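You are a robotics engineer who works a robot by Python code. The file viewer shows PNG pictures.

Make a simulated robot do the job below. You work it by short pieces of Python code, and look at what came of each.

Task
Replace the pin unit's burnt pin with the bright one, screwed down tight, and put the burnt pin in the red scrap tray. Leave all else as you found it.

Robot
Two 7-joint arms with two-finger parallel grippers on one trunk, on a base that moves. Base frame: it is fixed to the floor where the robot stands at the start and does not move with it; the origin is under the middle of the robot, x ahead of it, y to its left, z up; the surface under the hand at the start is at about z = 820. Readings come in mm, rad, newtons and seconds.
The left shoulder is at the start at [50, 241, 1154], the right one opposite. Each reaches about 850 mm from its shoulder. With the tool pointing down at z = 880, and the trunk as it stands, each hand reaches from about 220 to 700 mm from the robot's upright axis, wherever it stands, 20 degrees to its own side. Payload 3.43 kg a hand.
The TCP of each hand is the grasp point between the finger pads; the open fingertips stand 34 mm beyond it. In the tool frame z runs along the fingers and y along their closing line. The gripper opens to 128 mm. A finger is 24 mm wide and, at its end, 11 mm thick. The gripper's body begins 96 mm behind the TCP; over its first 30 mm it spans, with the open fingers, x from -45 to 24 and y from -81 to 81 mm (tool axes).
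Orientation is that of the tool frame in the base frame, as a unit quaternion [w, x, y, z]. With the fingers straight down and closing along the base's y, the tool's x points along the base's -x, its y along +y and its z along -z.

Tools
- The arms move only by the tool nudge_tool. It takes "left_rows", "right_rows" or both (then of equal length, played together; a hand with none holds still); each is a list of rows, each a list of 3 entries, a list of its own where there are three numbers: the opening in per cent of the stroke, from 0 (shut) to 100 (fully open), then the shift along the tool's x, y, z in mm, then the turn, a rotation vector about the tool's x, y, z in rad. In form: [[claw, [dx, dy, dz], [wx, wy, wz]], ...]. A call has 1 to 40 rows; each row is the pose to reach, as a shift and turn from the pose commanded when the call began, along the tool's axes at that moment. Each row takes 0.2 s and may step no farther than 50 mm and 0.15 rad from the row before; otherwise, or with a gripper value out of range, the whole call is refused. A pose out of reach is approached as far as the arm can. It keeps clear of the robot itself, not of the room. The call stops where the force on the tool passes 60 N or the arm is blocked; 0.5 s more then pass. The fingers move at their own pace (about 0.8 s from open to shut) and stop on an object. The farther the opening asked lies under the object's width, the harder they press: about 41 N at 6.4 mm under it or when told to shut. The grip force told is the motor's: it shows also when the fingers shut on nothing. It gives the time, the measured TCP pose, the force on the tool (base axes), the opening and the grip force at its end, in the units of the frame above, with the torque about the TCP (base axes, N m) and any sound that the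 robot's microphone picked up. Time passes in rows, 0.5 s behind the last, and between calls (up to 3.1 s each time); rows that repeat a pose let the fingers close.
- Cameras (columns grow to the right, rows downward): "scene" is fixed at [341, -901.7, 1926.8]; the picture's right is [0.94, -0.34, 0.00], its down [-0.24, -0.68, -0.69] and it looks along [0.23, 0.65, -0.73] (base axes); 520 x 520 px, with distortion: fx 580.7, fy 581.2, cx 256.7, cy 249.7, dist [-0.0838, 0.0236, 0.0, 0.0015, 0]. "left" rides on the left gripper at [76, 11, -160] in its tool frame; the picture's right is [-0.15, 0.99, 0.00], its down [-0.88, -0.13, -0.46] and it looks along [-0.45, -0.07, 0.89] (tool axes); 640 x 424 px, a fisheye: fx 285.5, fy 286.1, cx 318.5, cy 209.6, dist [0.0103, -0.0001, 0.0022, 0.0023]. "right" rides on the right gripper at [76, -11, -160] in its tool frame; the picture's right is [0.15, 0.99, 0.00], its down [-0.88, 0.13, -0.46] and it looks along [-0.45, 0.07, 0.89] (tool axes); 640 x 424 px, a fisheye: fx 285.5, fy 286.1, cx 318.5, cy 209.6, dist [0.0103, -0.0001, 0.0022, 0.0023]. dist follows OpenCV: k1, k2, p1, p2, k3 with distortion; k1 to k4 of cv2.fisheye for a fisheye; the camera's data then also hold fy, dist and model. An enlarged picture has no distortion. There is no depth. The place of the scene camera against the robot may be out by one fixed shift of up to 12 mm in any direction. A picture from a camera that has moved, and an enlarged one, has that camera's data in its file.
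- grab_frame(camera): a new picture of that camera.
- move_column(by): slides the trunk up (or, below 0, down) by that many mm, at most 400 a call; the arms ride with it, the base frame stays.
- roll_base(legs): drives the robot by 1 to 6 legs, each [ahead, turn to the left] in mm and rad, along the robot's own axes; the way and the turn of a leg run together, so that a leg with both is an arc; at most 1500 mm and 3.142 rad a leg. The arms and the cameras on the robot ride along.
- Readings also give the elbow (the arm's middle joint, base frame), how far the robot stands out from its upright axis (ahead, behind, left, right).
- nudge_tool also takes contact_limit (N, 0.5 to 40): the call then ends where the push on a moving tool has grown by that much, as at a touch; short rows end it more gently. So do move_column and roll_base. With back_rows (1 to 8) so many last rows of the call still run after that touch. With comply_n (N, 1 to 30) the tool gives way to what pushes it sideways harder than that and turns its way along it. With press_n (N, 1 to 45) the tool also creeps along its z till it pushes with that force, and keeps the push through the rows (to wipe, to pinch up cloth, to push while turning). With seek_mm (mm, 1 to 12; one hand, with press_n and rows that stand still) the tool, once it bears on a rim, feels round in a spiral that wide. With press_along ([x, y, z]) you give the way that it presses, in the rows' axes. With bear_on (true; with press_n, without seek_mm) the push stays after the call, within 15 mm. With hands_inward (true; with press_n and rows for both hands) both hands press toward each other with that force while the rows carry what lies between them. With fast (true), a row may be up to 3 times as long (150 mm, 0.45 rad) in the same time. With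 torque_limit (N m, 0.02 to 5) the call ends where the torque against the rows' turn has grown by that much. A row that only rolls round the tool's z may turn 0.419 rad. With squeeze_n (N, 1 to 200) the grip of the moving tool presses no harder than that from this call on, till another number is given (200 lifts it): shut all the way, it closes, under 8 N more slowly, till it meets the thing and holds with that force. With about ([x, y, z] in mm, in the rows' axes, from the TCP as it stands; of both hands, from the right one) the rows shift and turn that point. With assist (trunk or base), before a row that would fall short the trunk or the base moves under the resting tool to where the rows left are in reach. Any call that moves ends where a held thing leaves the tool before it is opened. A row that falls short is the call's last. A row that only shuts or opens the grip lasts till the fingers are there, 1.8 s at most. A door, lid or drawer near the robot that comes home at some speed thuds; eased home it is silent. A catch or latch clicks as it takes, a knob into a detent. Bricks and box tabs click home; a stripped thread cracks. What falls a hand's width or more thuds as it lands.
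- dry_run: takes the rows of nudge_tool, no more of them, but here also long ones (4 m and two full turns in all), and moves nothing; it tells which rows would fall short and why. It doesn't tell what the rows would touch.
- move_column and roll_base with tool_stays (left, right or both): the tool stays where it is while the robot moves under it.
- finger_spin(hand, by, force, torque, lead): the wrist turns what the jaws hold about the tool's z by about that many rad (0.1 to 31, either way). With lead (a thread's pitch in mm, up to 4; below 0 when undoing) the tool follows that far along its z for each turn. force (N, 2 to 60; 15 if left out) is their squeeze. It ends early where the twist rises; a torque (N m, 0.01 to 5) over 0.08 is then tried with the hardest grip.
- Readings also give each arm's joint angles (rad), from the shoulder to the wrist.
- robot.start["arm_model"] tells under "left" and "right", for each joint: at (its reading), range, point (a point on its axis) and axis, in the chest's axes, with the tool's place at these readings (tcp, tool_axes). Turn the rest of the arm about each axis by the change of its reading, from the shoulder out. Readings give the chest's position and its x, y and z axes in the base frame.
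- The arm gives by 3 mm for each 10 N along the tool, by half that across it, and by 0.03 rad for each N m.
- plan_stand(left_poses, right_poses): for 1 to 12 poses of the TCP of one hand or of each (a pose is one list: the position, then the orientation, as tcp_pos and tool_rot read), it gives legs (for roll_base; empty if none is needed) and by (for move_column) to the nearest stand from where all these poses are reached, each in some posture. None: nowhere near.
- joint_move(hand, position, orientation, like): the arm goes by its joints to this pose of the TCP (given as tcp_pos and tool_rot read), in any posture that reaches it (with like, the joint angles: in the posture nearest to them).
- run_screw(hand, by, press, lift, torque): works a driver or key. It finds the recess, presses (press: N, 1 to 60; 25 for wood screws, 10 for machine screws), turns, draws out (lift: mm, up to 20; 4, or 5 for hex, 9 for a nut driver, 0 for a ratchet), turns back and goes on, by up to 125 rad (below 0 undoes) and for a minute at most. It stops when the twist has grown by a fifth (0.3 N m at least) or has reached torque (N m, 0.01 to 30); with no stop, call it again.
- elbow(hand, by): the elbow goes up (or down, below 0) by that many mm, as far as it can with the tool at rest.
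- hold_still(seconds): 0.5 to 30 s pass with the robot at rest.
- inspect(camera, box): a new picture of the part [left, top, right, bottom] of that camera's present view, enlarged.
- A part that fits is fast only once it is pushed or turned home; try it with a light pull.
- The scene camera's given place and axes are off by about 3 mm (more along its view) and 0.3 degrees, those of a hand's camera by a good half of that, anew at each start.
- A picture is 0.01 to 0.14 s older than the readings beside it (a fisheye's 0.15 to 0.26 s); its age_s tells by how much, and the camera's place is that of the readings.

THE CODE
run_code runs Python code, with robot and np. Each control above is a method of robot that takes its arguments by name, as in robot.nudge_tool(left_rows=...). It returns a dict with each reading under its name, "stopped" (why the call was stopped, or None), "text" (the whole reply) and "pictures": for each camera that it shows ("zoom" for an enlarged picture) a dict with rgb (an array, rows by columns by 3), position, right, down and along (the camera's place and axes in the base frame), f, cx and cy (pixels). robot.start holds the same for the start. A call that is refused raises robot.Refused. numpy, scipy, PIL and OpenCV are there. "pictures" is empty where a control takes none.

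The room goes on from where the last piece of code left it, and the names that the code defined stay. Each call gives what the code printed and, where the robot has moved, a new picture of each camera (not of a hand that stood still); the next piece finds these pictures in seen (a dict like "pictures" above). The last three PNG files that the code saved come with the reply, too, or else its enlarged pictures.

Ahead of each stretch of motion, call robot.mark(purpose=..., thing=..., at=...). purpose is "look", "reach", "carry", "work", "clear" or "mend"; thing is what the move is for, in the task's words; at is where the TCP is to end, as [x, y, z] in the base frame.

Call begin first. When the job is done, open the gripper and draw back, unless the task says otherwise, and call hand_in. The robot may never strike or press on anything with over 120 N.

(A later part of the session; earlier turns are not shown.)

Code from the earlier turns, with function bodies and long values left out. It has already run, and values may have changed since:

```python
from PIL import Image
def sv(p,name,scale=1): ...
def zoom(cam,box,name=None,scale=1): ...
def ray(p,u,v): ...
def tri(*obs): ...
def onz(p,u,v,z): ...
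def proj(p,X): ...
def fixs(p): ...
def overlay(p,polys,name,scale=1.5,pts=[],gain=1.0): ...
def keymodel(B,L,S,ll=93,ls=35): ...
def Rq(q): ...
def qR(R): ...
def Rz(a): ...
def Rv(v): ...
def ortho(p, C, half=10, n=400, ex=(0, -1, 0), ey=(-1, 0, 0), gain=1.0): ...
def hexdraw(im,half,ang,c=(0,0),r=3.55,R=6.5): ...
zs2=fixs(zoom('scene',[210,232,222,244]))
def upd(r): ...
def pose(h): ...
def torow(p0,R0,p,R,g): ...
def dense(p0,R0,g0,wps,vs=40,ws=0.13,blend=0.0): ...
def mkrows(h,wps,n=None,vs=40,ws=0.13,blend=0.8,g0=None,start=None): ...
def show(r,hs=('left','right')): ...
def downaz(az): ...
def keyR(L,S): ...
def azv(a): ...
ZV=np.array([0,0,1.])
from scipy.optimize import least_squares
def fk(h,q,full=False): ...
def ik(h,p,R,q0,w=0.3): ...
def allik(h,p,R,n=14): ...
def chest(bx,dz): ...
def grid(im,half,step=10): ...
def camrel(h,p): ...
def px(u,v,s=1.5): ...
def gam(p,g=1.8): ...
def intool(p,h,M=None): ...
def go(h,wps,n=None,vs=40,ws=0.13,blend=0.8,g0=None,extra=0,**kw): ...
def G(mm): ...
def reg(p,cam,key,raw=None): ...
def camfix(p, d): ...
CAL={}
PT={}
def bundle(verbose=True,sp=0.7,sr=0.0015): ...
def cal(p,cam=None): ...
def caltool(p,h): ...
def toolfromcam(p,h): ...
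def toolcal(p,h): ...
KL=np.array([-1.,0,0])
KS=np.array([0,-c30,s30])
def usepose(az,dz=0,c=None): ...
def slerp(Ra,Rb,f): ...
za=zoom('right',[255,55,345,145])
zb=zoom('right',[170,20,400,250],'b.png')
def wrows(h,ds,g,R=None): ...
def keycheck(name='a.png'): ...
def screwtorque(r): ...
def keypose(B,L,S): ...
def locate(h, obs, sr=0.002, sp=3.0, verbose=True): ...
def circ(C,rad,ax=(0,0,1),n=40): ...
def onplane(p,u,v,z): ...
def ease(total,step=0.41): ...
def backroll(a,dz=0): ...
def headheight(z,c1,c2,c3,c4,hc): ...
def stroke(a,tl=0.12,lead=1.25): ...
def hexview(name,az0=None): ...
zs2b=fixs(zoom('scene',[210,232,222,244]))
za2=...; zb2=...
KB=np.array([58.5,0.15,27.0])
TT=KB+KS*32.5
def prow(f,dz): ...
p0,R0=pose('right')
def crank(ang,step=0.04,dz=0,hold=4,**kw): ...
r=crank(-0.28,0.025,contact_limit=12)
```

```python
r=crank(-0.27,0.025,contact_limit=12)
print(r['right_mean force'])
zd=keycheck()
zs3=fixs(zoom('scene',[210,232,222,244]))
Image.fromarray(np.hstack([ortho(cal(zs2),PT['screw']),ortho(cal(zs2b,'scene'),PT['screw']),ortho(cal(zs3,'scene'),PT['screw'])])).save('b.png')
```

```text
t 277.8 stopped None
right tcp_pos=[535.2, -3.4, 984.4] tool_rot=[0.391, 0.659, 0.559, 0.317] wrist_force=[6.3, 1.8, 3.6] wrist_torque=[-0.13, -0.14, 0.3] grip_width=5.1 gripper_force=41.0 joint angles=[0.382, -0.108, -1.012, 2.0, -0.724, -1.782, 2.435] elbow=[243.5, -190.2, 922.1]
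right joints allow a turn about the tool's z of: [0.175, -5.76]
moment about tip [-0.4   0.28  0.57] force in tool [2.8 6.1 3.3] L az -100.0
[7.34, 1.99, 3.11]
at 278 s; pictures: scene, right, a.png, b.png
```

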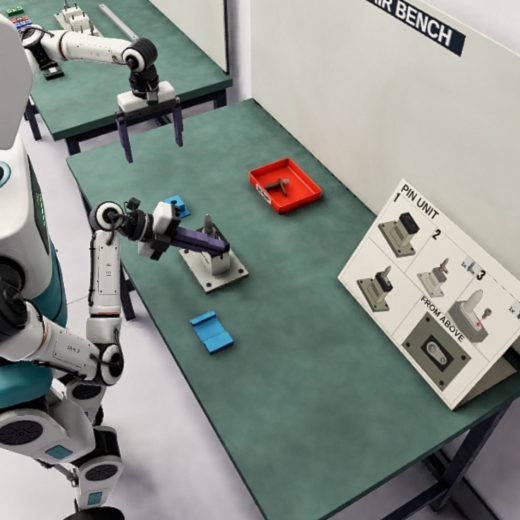

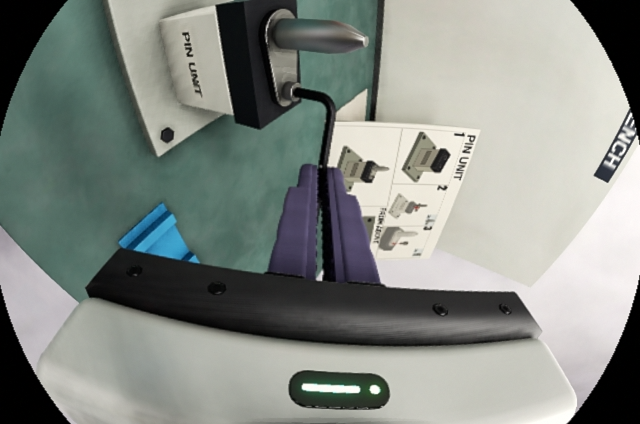

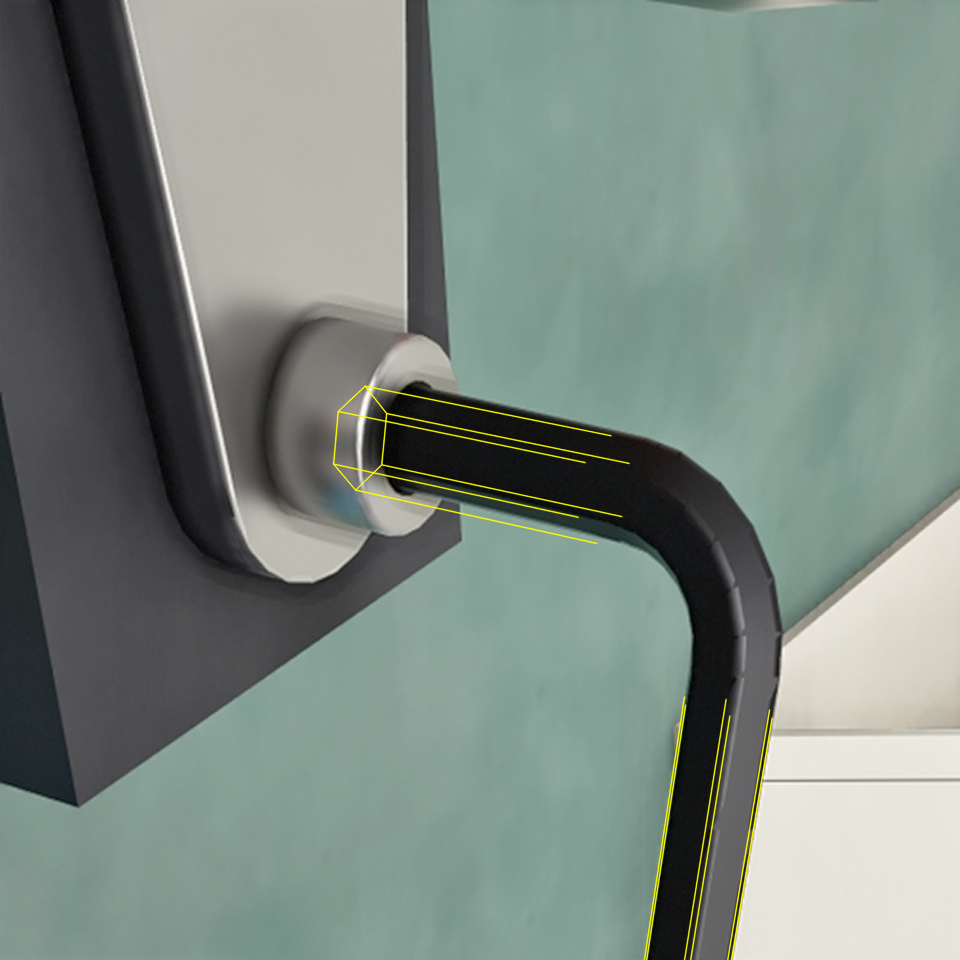

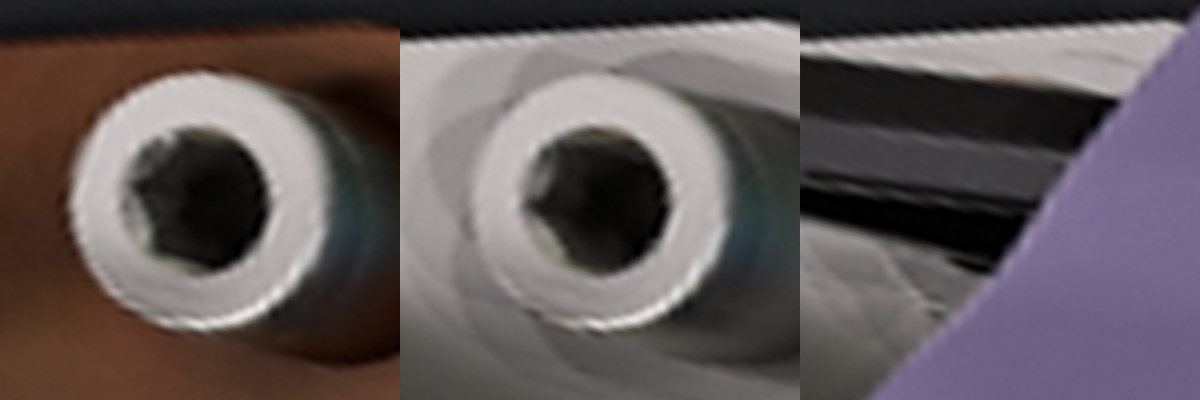

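```python
p,R=pose('right');ax=R.T@ZV
robot.mark(purpose='clear',thing='hex key',at=(p+[0,0,14]).round().tolist())
rows=[[0,[float(x) for x in ax*z],[float(x) for x in ax*a]] for z,a in [(0.3,0.03),(0.8,0.06),(2,0.07),(5,0.07),(9,0.07),(12.5,0.07),(14,0.07),(14,0.07)]]
r=robot.nudge_tool(right_rows=rows,about=[float(x) for x in KB+KS*30.5]);show(r,('right',));screwtorque(r)
za3=zoom('right',[255,55,345,145]);overlay(caltool(za3,'right'),keymodel(KB,KL,KS,91.5,32.5),'a.png',gain=1.3)
zs3=fixs(zoom('scene',[210,232,222,244]))
Image.fromarray(np.hstack([ortho(cal(zs2),PT['screw']),ortho(cal(zs2b,'scene'),PT['screw']),ortho(cal(zs3,'scene'),PT['screw'])])).save('b.png')
zb3=zoom('right',[200,0,380,150]);Image.fromarray(gam(zb3,1.5)).resize((960,960),Image.LANCZOS).save('c.png')
```

```text
t 279.5 stopped None
right tcp_pos=[536.1, -7.4, 996.4] tool_rot=[0.375, 0.649, 0.577, 0.325] wrist_force=[-0.2, 0.4, 0.0] wrist_torque=[0.0, 0.02, -0.01] grip_width=5.1 gripper_force=41.3 joint angles=[0.391, -0.096, -0.976, 2.058, -0.658, -1.778, 2.368] elbow=[248.9, -196.0, 925.5]
right joints allow a turn about the tool's z of: [0.175, -6.283]
moment about tip [-0.02  0.01 -0.03] force in tool [ 0.4 -0.1 -0.2] L az -97.1
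at 280 s; pictures: scene, right, a.png, b.png, c.png
```

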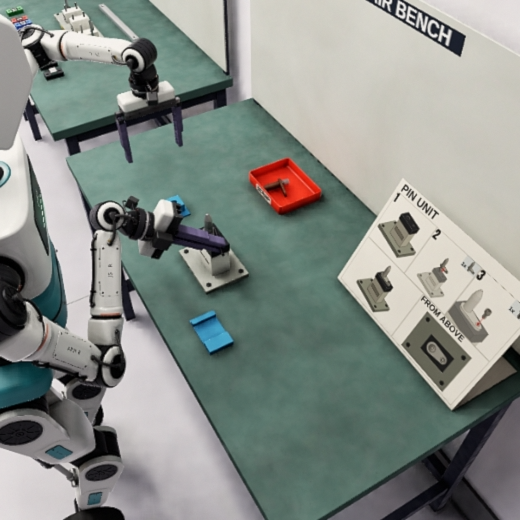

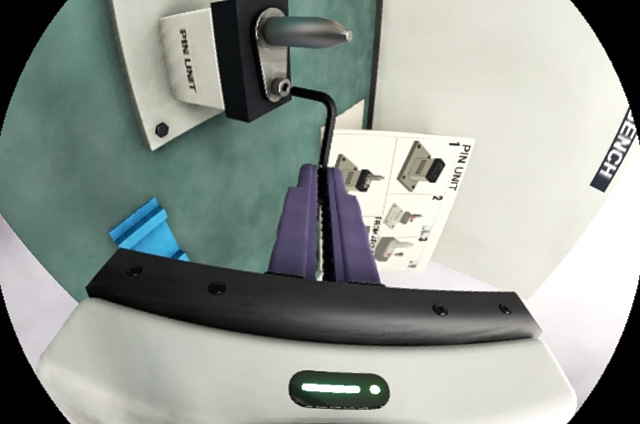

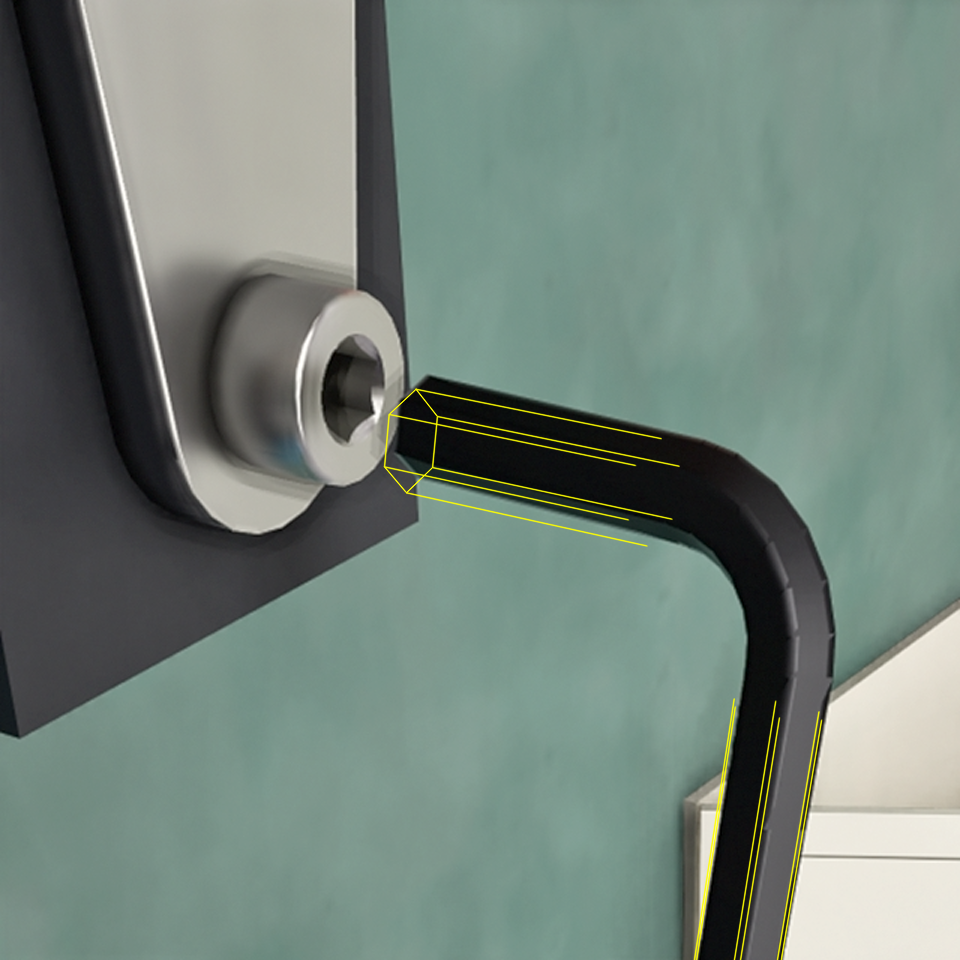

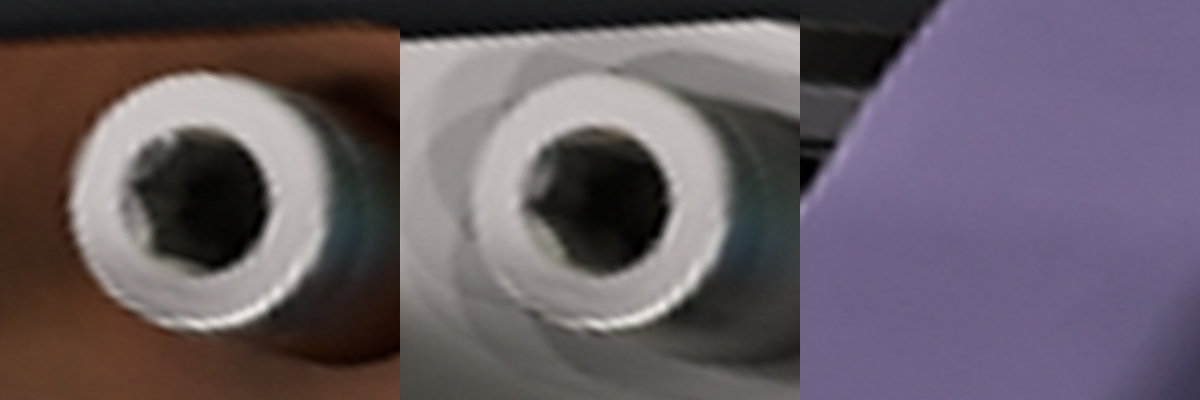

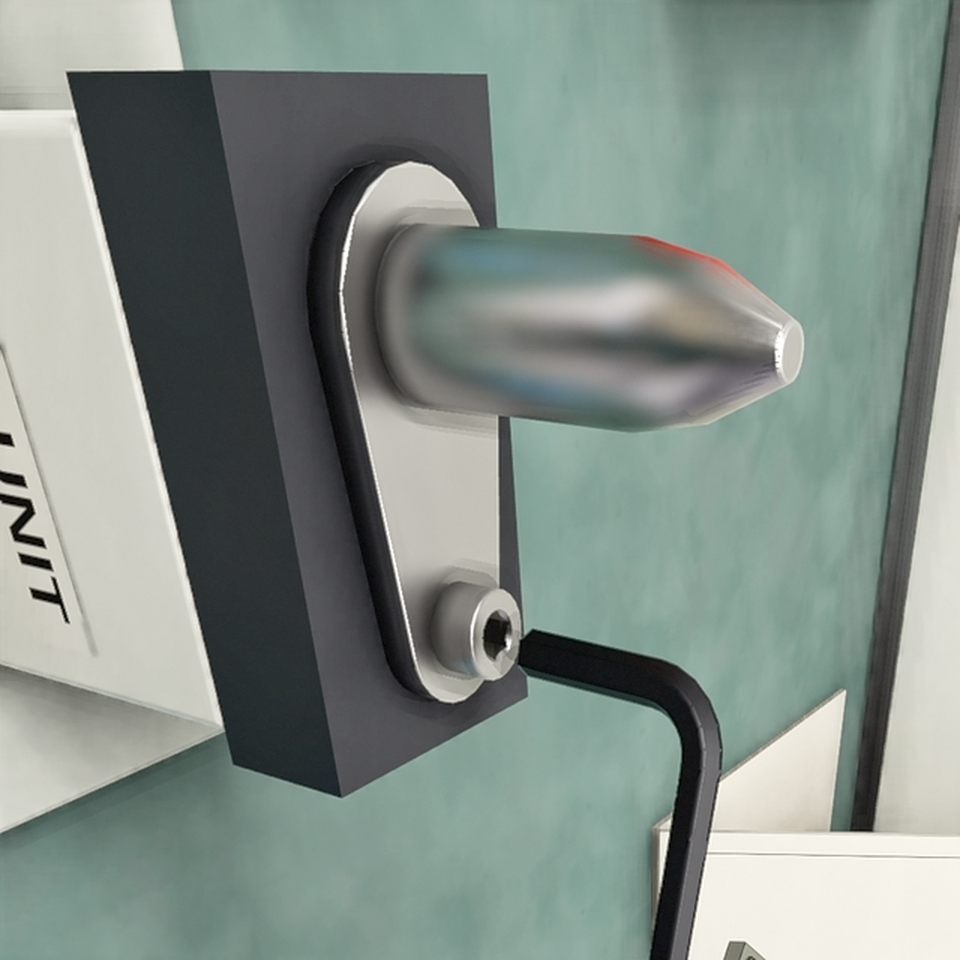

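```python
zsk=fixs(zoom('scene',[200,220,245,265]))
P,R,d=locate('right',[(zb3,*px(210,70),PT['b+y-x']),(zb3,*px(487,74),PT['b+y+x']),(zb3,*px(342,797),PT['b-y-x']),(za3,*px(418,520),PT['b-y+x']),(zb3,*px(792,352),PT['oldtip'])],sp=2)
def hh(z,d,uv):
    o,dd=ray(camfix(z,CAL['right']+d),*px(*uv));t=((PT['screw']-o)[:2]@dd[:2])/(dd[:2]@dd[:2]);return (o+t*dd).round(2)
print('now',hh(za3,d,(353,389)))
P_,R_,d_=locate('right',[(zb2,*px(539,234),PT['b+y-x']),(zb2,*px(237,584),PT['b-y-x']),(za2,*px(154,828),PT['b-y+x']),(zb2,*px(837,528),PT['oldtip'])],sp=2,verbose=False);print('finger',hh(za2,d_,(316,435)))
P_,R_,d_=locate('right',[(zb,344,9,PT['b+y-x']),(zb,213,264,PT['b-y-x']),(za,*px(174,797),PT['b-y+x']),(zb,521,175,PT['oldtip'])],sp=2,verbose=False);print('orig',hh(za,d_,(272,429)))
overlay(cal(zsk,'scene'),keymodel(P+R@KB,R@KL,R@KS,91.5,32.5),'a.png',scale=1.8,gain=1.8)
zc=zoom('right',[262,68,302,108]);im=ortho(camfix(zc,CAL['right']+d),PT['screw'],8,640)
Image.fromarray(np.hstack([im,hexdraw(im,8,np.radians(25))])).save('b.png')
zkk=zoom('right',[280,75,345,140]);overlay(caltool(zkk,'right'),keymodel(KB,KL,KS,91.5,32.5),'c.png',gain=2.5)
```

```text
located [537.87  -6.53 995.94] read [536.1  -7.4 996.4] res [ 0.  -0.  -0.1  1.  -0.2  0.6  0.1 -0.3  0.  -0.9] d [-1.2600e-01  6.6310e-01  2.0217e+00 -1.1000e-03  5.0000e-04 -8.0000e-04]
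now [567.37  50.83 944.18]
finger [567.33  50.63 944.09]
orig [567.17  50.82 944.44]
at 280 s; pictures: a.png, b.png, c.png
```

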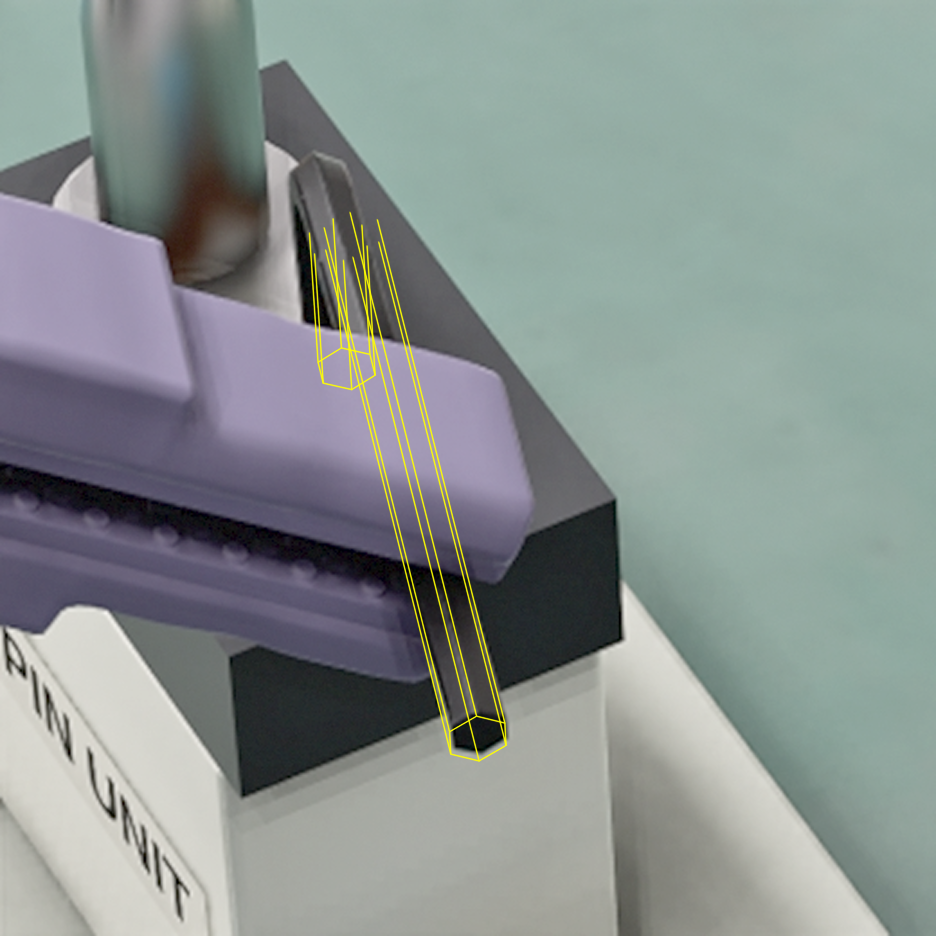

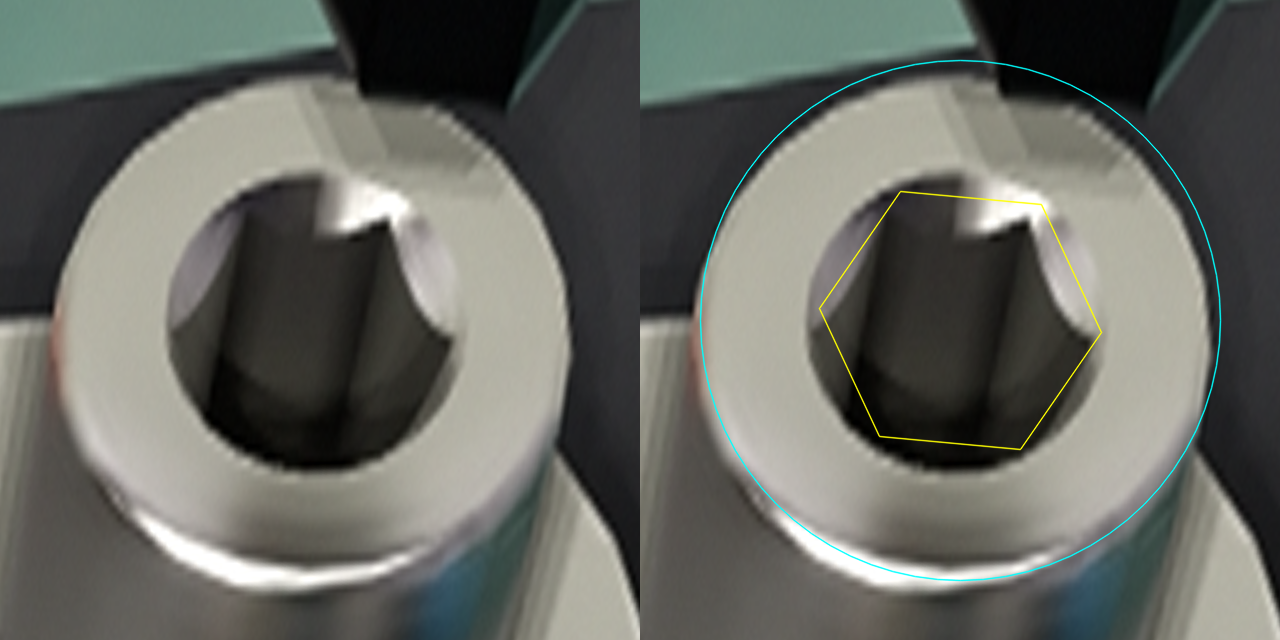

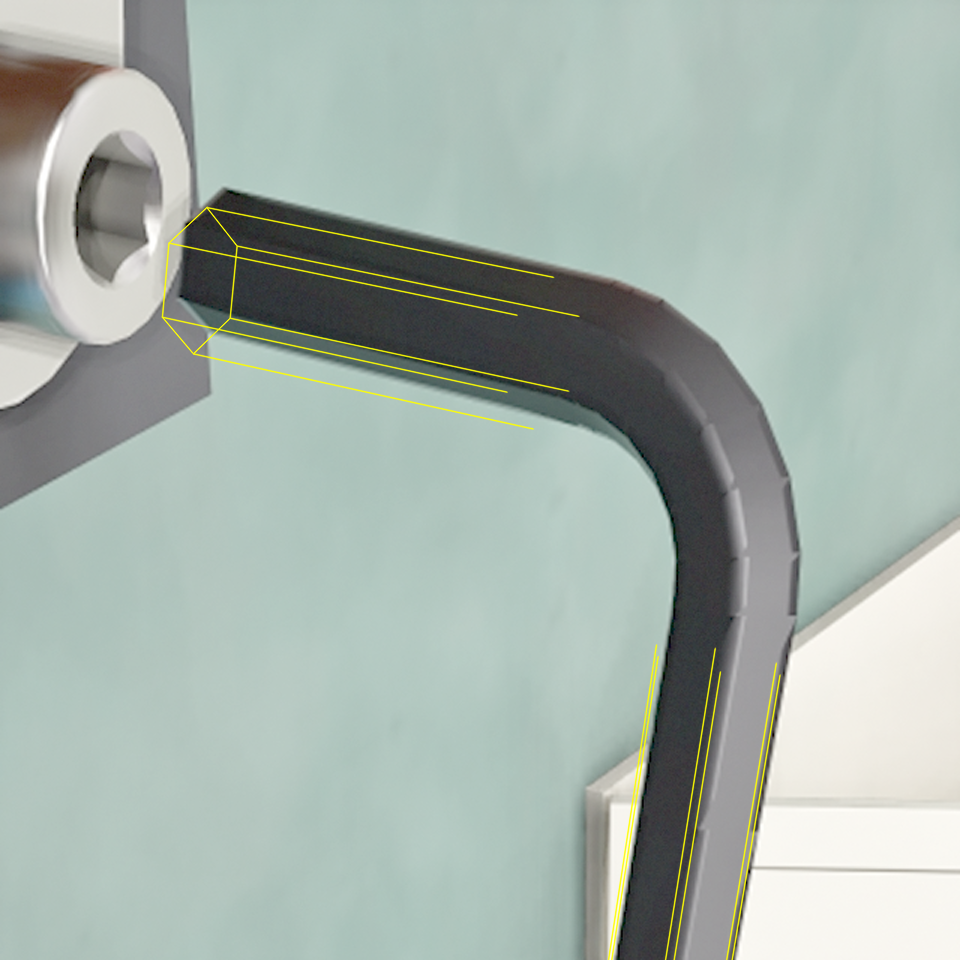

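```python
KB0,KL0,KS0=KB.copy(),KL.copy(),KS.copy()
def keyfrom(x):
    Rr=Rv(x[3:]);c=np.array([0,0,27.]);return Rr@(KB0-c)+c+x[:3],Rr@KL0,Rr@KS0
def segd(p,A,B,uv):
    a,b=proj(p,A),proj(p,B);t=(b-a)/np.linalg.norm(b-a);w=np.array(uv)-a;return t[0]*w[1]-t[1]*w[0]
ck=caltool(zkk,'right');cs=cal(zsk,'scene');rr=3.464
def f(x):
    B,L,S=keyfrom(x);N=np.cross(S,L);T=B+S*32.5;r=[]
    r+=list((proj(ck,T-L*rr)-px(227,188))/1.0)+list((proj(ck,T+L*rr)-px(208,334))/1.5)+list((proj(ck,T+L*rr/2+N*3)-px(181,297))/1.5)
    r.append(segd(ck,T-L*rr,B-L*rr,px(570,272))/1.0)
    for uv in [(664,680),(618,955)]: r.append(min([segd(ck,B+v,B+v+L*50,px(*uv)) for v in [S*rr,S*rr/2+N*3]],key=abs)/1.5)
    for uv in [(786,680),(735,955)]: r.append(min([segd(ck,B+v,B+v+L*50,px(*uv)) for v in [-S*rr,-S*rr/2-N*3]],key=abs)/1.5)
    W=lambda X:P+R@X
    r+=list((proj(cs,W(B+L*91.5))-px(477,733,1.8))/3)
    for uv in [(390,330),(507,730),(350,190)]: r.append(min([segd(cs,W(B+v),W(B+v+L*50),px(*uv,1.8)) for v in [rr*(np.cos(a)*S+np.sin(a)*N) for a in np.arange(6)*np.pi/3] if (R@v)[0]>2],key=abs)/2)
    r+=[x[1]/0.3,x[0]/0.7,x[2]/1.5]
    return np.array(r)
s=least_squares(f,np.array([0,0,0,0.02,0.03,0.]),x_scale=[1,1,1,.02,.02,.02]);print(s.x.round(3),s.fun.round(1))
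KB,KL,KS=keyfrom(s.x);print(KB,KL,KS,KB+KS*32.5)
overlay(ck,keymodel(KB,KL,KS,91.5,32.5),'a.png',gain=2.5);overlay(cs,keymodel(P+R@KB,R@KL,R@KS,91.5,32.5),'b.png',scale=1.8,gain=1.8)
```

```text
[ 0.225 -0.185 -0.603 -0.026  0.036  0.014] [-0.4 -0.4  1.4  0.5 -0.9  1.   0.7  0.  -0.2  0.2  0.3  0.4  1.6 -0.1
 -0.   0.  -0.6  0.3 -0.4]
[58.67874789  0.74515724 24.2582224 ] [-0.99924468 -0.01333903  0.03649862] [ 0.03044043 -0.85251146  0.52182142] [ 59.66806184 -26.96146518  41.21741851]
at 280 s; pictures: a.png, b.png
```

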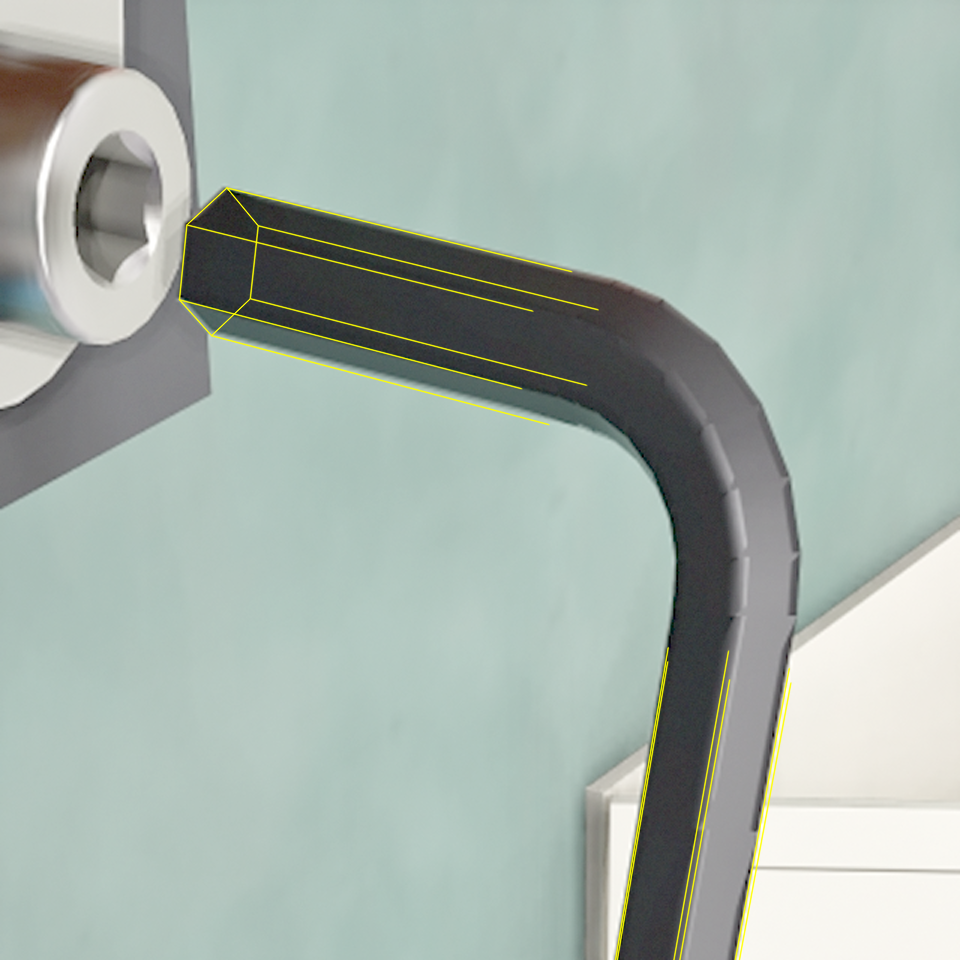

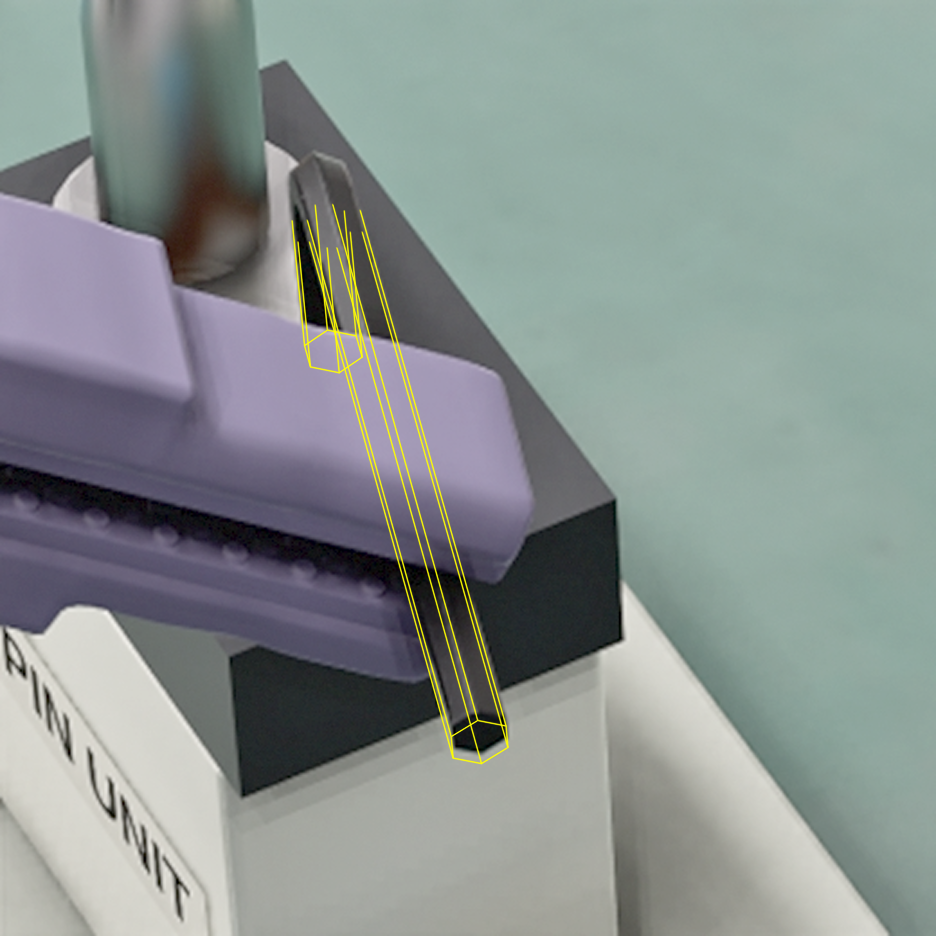

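```python
TT=KB+KS*32.5;SCREW=PT['screw'].copy()
p0,R0=pose('right');a0=np.degrees(np.arctan2(*(R@KL)[1::-1]));print(a0,P+R@TT)
wps=[(*usepose(a,dz),0) for a,dz in [(-85,8),(-72,8),(-59,8),(-46,7.5),(-33,6.5)]]
rows=mkrows('right',wps,vs=25,ws=0.12,blend=0.3,start=(P,R));d_=robot.dry_run(right_rows=rows)['text'];print(len(rows),d_)
if d_.startswith('every'):
    robot.mark(purpose='work',thing='screw of the bright pin',at=usepose(-65,-4.5)[0].round().tolist())
    r=robot.nudge_tool(right_rows=rows+[rows[-1]]*2);show(r,('right',))
    za4=zoom('right',[255,55,345,145]);overlay(caltool(za4,'right'),keymodel(KB,KL,KS,91.5,32.5),'a.png',gain=1.5)
    zb4=zoom('right',[205,0,385,150]);Image.fromarray(gam(zb4,1.5)).resize((960,960),Image.LANCZOS).save('b.png')
```

```text
-95.54302806105247 [566.73392199  49.46796843 951.02301957]
12 every row is in reach
t 282.4 stopped None
right tcp_pos=[603.3, 1.4, 998.7] tool_rot=[0.158, 0.249, 0.836, 0.463] wrist_force=[-0.3, -0.5, 0.3] wrist_torque=[0.02, 0.0, -0.03] grip_width=5.1 gripper_force=41.1 joint angles=[0.625, 0.408, -0.635, 1.918, 0.88, -1.093, 1.44] elbow=[302.5, -351.9, 981.7]
right joints allow a turn about the tool's z of: [2.094, -6.283]
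at 282 s; pictures: scene, right, a.png, b.png
```

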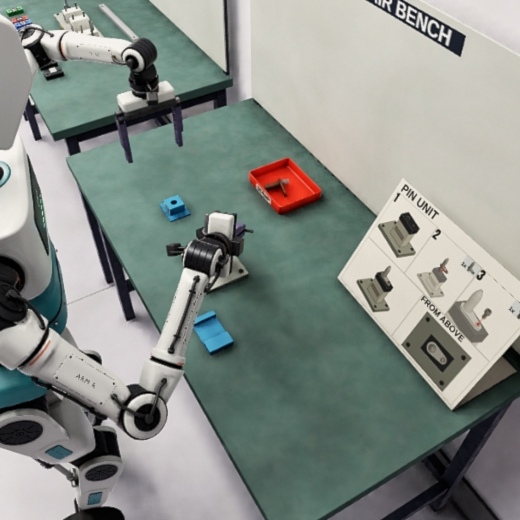

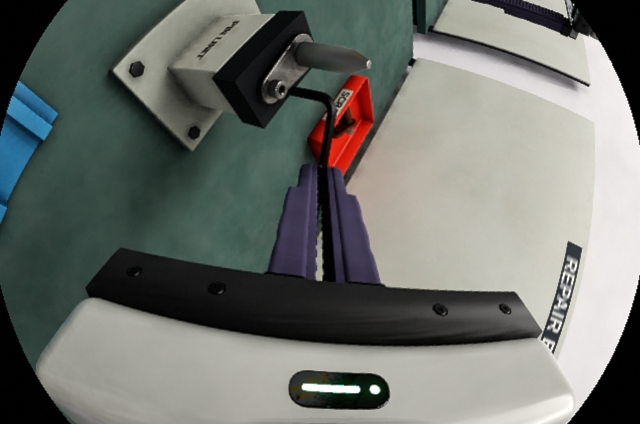

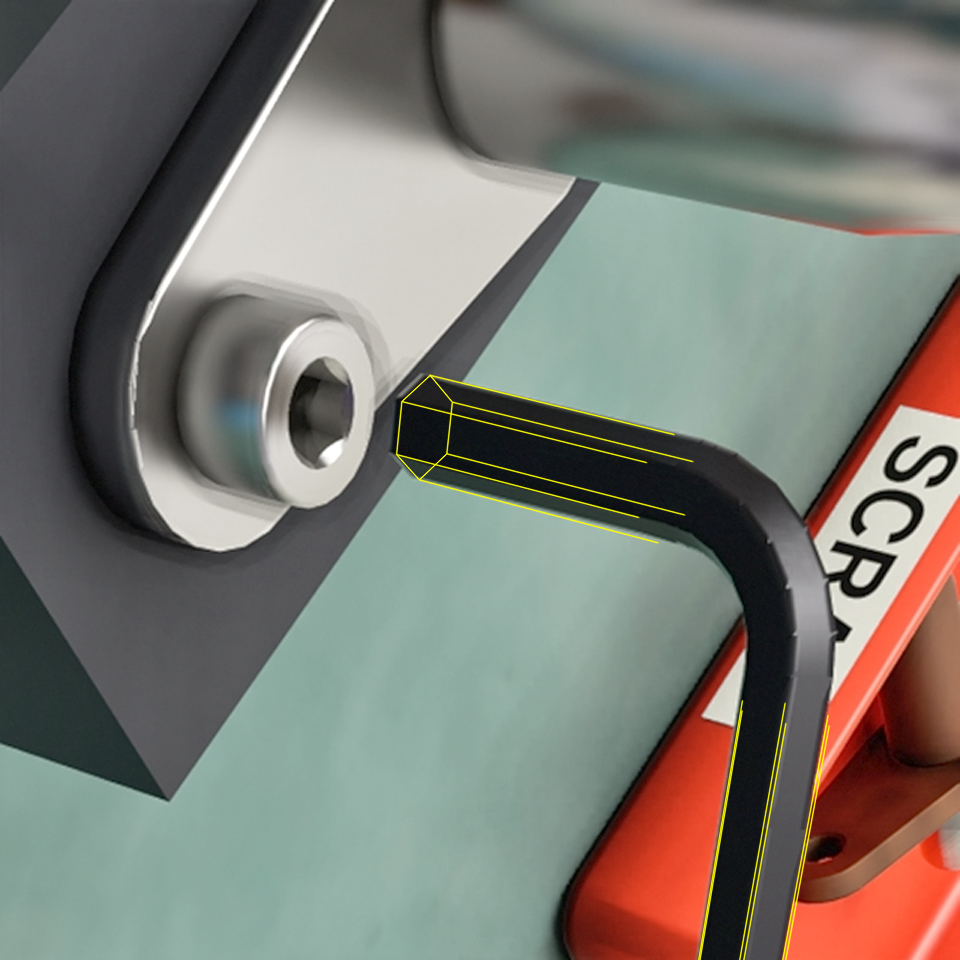

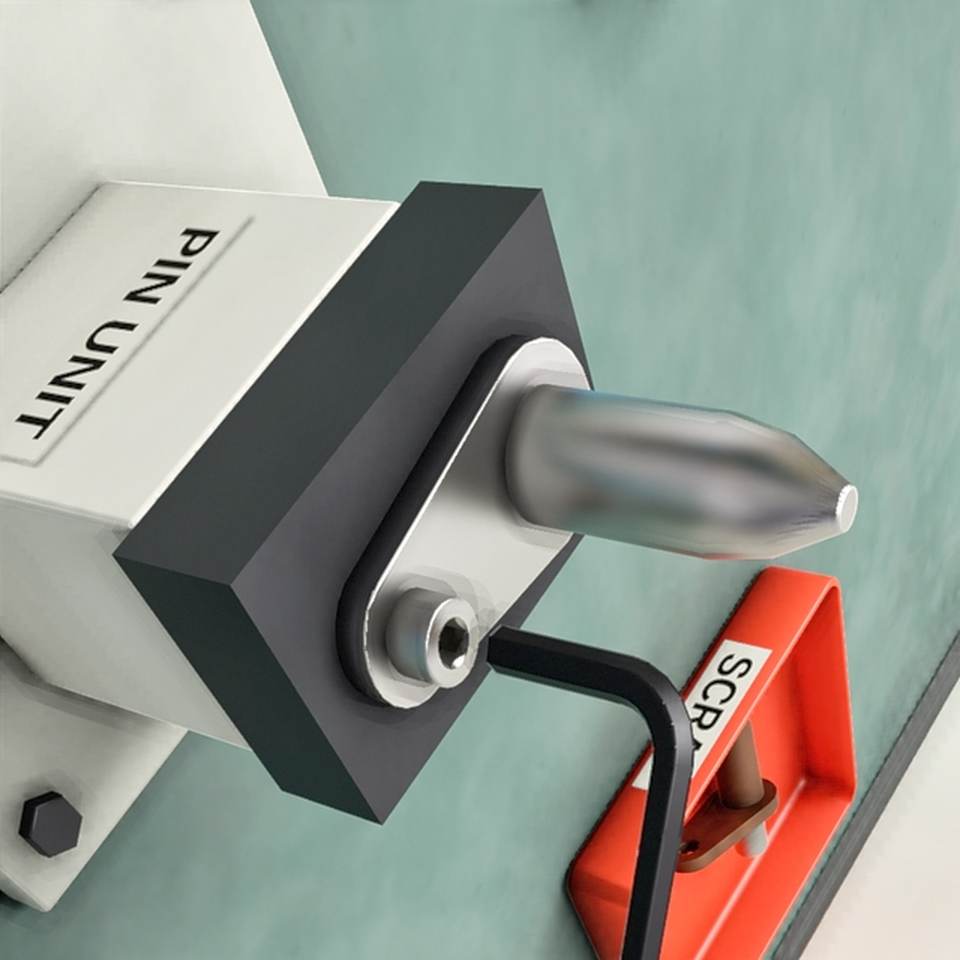

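```python
P,R,d=locate('right',[(zb4,*px(541,188),PT['b+y-x']),(zb4,*px(229,585),PT['b-y-x']),(za4,*px(169,801),PT['b-y+x']),(zb4,*px(847,508),PT['oldtip'])],sp=2)
print('now',hh(za4,d,(322,413)))
P2,R2,d2=locate('right',[(zb2,*px(539,234),PT['b+y-x']),(zb2,*px(237,584),PT['b-y-x']),(za2,*px(154,828),PT['b-y+x']),(zb2,*px(837,528),PT['oldtip'])],sp=2,verbose=False)
P1_,R1_,d1=locate('right',[(zb,344,9,PT['b+y-x']),(zb,213,264,PT['b-y-x']),(za,*px(174,797),PT['b-y+x']),(zb,521,175,PT['oldtip'])],sp=2,verbose=False)
ex=azv(-35);ims=[]
for z,dd in [(za,d1),(za2,d2),(za4,d)]:
    ims.append(grid(ortho(camfix(z,CAL['right']+dd),PT['screw']-[0,0,6],15,420,ex,-ZV,1.3),15,3))
Image.fromarray(np.hstack(ims)).save('b.png')
P,R,d=locate('right',[(zb4,*px(541,188),PT['b+y-x']),(zb4,*px(229,585),PT['b-y-x']),(za4,*px(169,801),PT['b-y+x']),(zb4,*px(847,508),PT['oldtip']),(za4,*px(322,413),PT['screw'])],sp=2)
tip=P+R@TT;print('screw-tip',PT['screw']-tip,'S',R@KS,'L az',np.degrees(np.arctan2(*(R@KL)[1::-1])))
zc=zoom('right',[258,70,298,110]);im=ortho(camfix(zc,CAL['right']+d),PT['screw'],8,640)
Image.fromarray(np.hstack([im,hexdraw(im,8,np.radians(27))])).save('a.png')
```

```text
located [604.24   2.34 998.35] read [603.3   1.4 998.7] res [-0.3  0.6  0.   0.8 -0.3 -0.6  0.6 -0.6] d [-9.2680e-01 -1.9039e+00  8.3140e-01  3.0000e-04 -0.0000e+00 -4.0000e-04]
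now [567.3   50.66 944.42]
located [604.24   2.3  998.3 ] read [603.3   1.4 998.7] res [-0.   0.6  0.3  0.7  0.1 -0.6  0.9 -0.6 -0.7  0.1] d [-1.0180e+00 -1.8869e+00  8.3650e-01  4.0000e-04  1.0000e-04 -4.0000e-04]
screw-tip [-0.67062726 -1.93810374 -7.69140067] S [ 0.00252968  0.00171671 -0.99999533] L az -32.81322511375732
at 282 s; pictures: b.png, a.png
```

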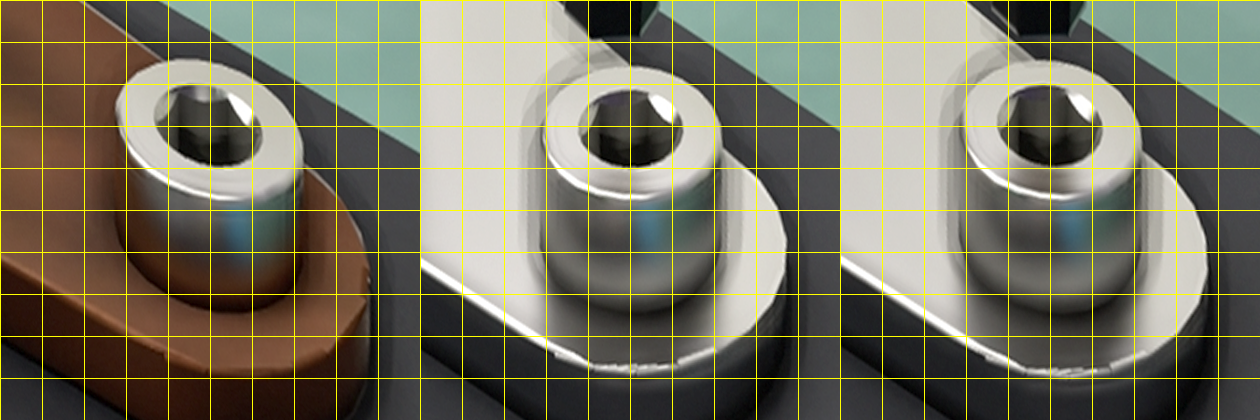

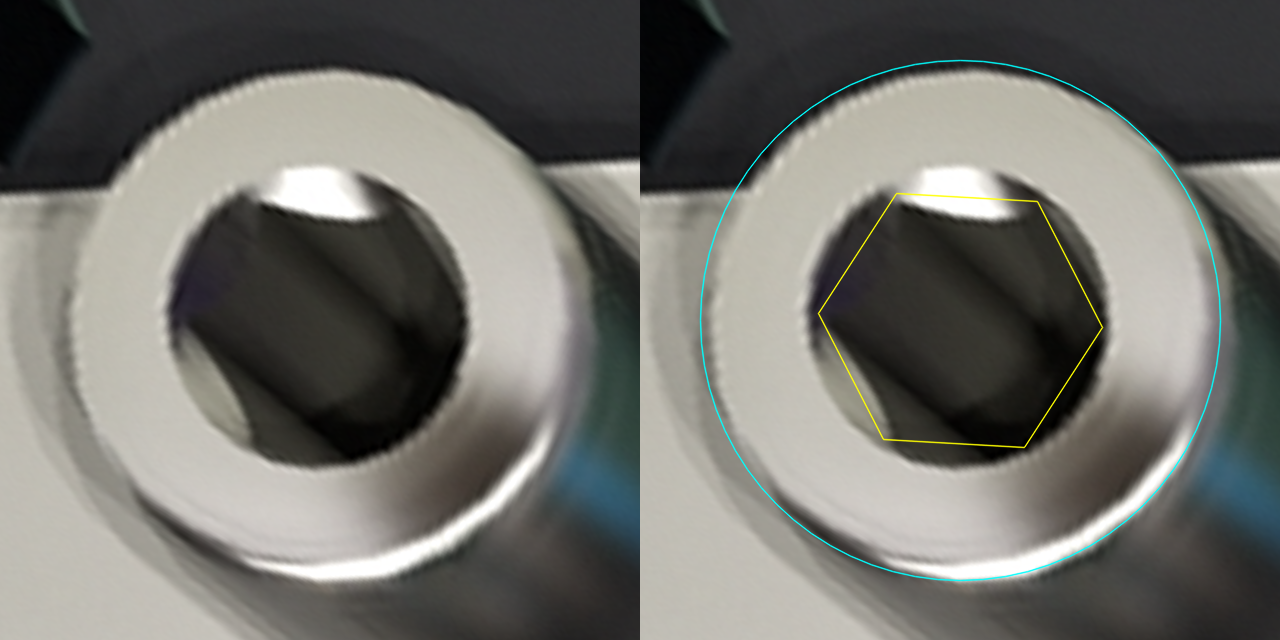

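```python
E=P+R@TT;Et=np.array([PT['screw'][0],PT['screw'][1],E[2]])
def prow(f,dz):
    Rn=Rz(np.radians(0.3)*f)@R;En=E+(Et-E)*f-ZV*dz
    return torow(P,R,En-Rn@TT,Rn,0)
rows=[prow(0.6,1.2),prow(1,2.8),prow(1,4.2),prow(1,5.5)]+[prow(1,z) for z in np.arange(6.5,13.6,1.0)]
r=robot.nudge_tool(right_rows=rows,contact_limit=4);show(r,('right',));screwtorque(r)
zd=keycheck()
```

```text
t 285.0 stopped stopped in row 10 (right hand): the force on the tool changed by as much as was asked; the commanded pose now lies on the row's line, as far along as the tool got
right tcp_pos=[602.8, -1.5, 990.2] tool_rot=[0.155, 0.246, 0.835, 0.468] wrist_force=[-0.4, -0.4, 1.4] wrist_torque=[0.03, 0.0, -0.02] grip_width=5.1 gripper_force=41.0 joint angles=[0.604, 0.417, -0.632, 1.909, 0.895, -1.066, 1.412] elbow=[296.4, -355.9, 973.0]
right joints allow a turn about the tool's z of: [2.094, -6.283] | stopped in row 10 (right hand): the force on the tool changed by as much as was asked; the commanded pose now lies on the row's line, as far along as the tool got
moment about tip [-0.02 -0.07 -0.05] force in tool [ 0.1  0.9 -1.2] L az -32.4
at 285 s; pictures: scene, right, a.png
```

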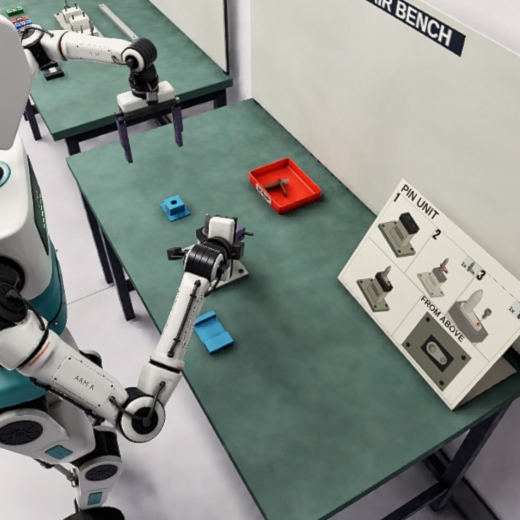

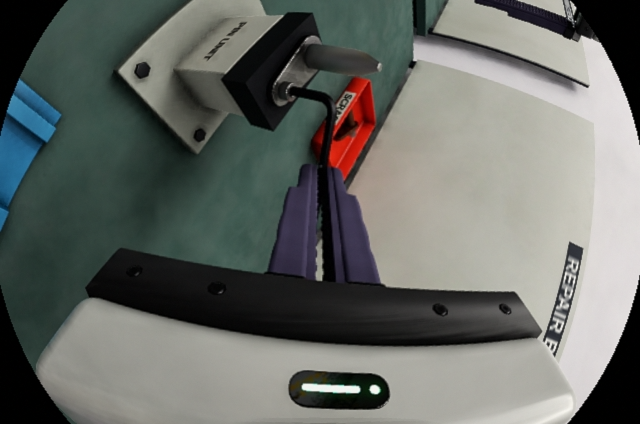

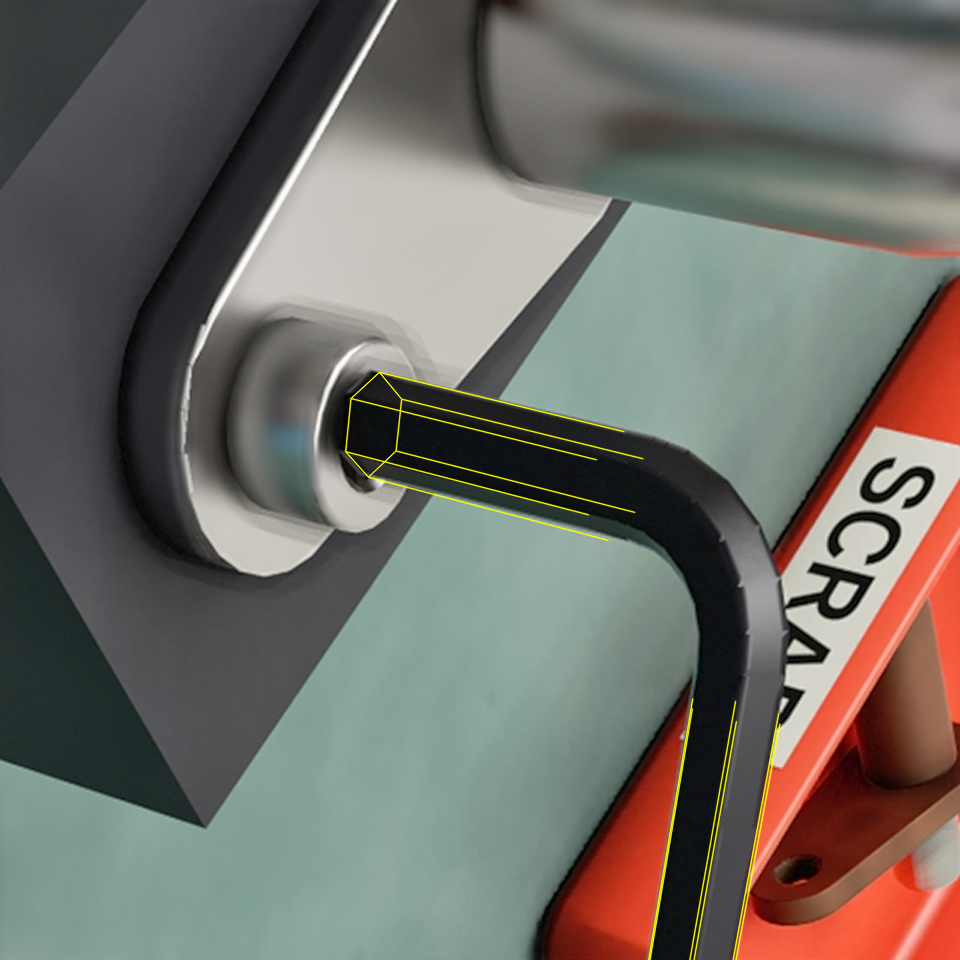

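```python
p,R=pose('right');Lw=R@KL;Fw=Rz(np.pi/2)@Lw
sh_=0.7*Lw-0.5*Fw
ds=[sh_*0.6+ZV*0.6,sh_+ZV*0.5,sh_]+[sh_-ZV*z for z in [0.7,1.5,2.3,3.1,3.9,4.7,5.5,6.2]]
r=robot.nudge_tool(right_rows=wrows('right',ds,0),contact_limit=4);show(r,('right',));screwtorque(r)
zd=keycheck()
```

```text
t 287.1 stopped stopped in row 8 (right hand): the force on the tool changed by as much as was asked; the commanded pose now lies on the row's line, as far along as the tool got
right tcp_pos=[603.2, -2.9, 989.7] tool_rot=[0.154, 0.247, 0.835, 0.467] wrist_force=[0.1, 0.8, 0.2] wrist_torque=[0.03, -0.03, -0.02] grip_width=5.1 gripper_force=40.5 joint angles=[0.604, 0.421, -0.628, 1.909, 0.904, -1.068, 1.41] elbow=[297.2, -354.4, 975.8]
right joints allow a turn about the tool's z of: [2.094, -6.283] | stopped in row 8 (right hand): the force on the tool changed by as much as was asked; the commanded pose now lies on the row's line, as far along as the tool got
moment about tip [-0.02 -0.03  0.01] force in tool [0.4 0.6 0.5] L az -32.4
at 287 s; pictures: scene, a.png
```

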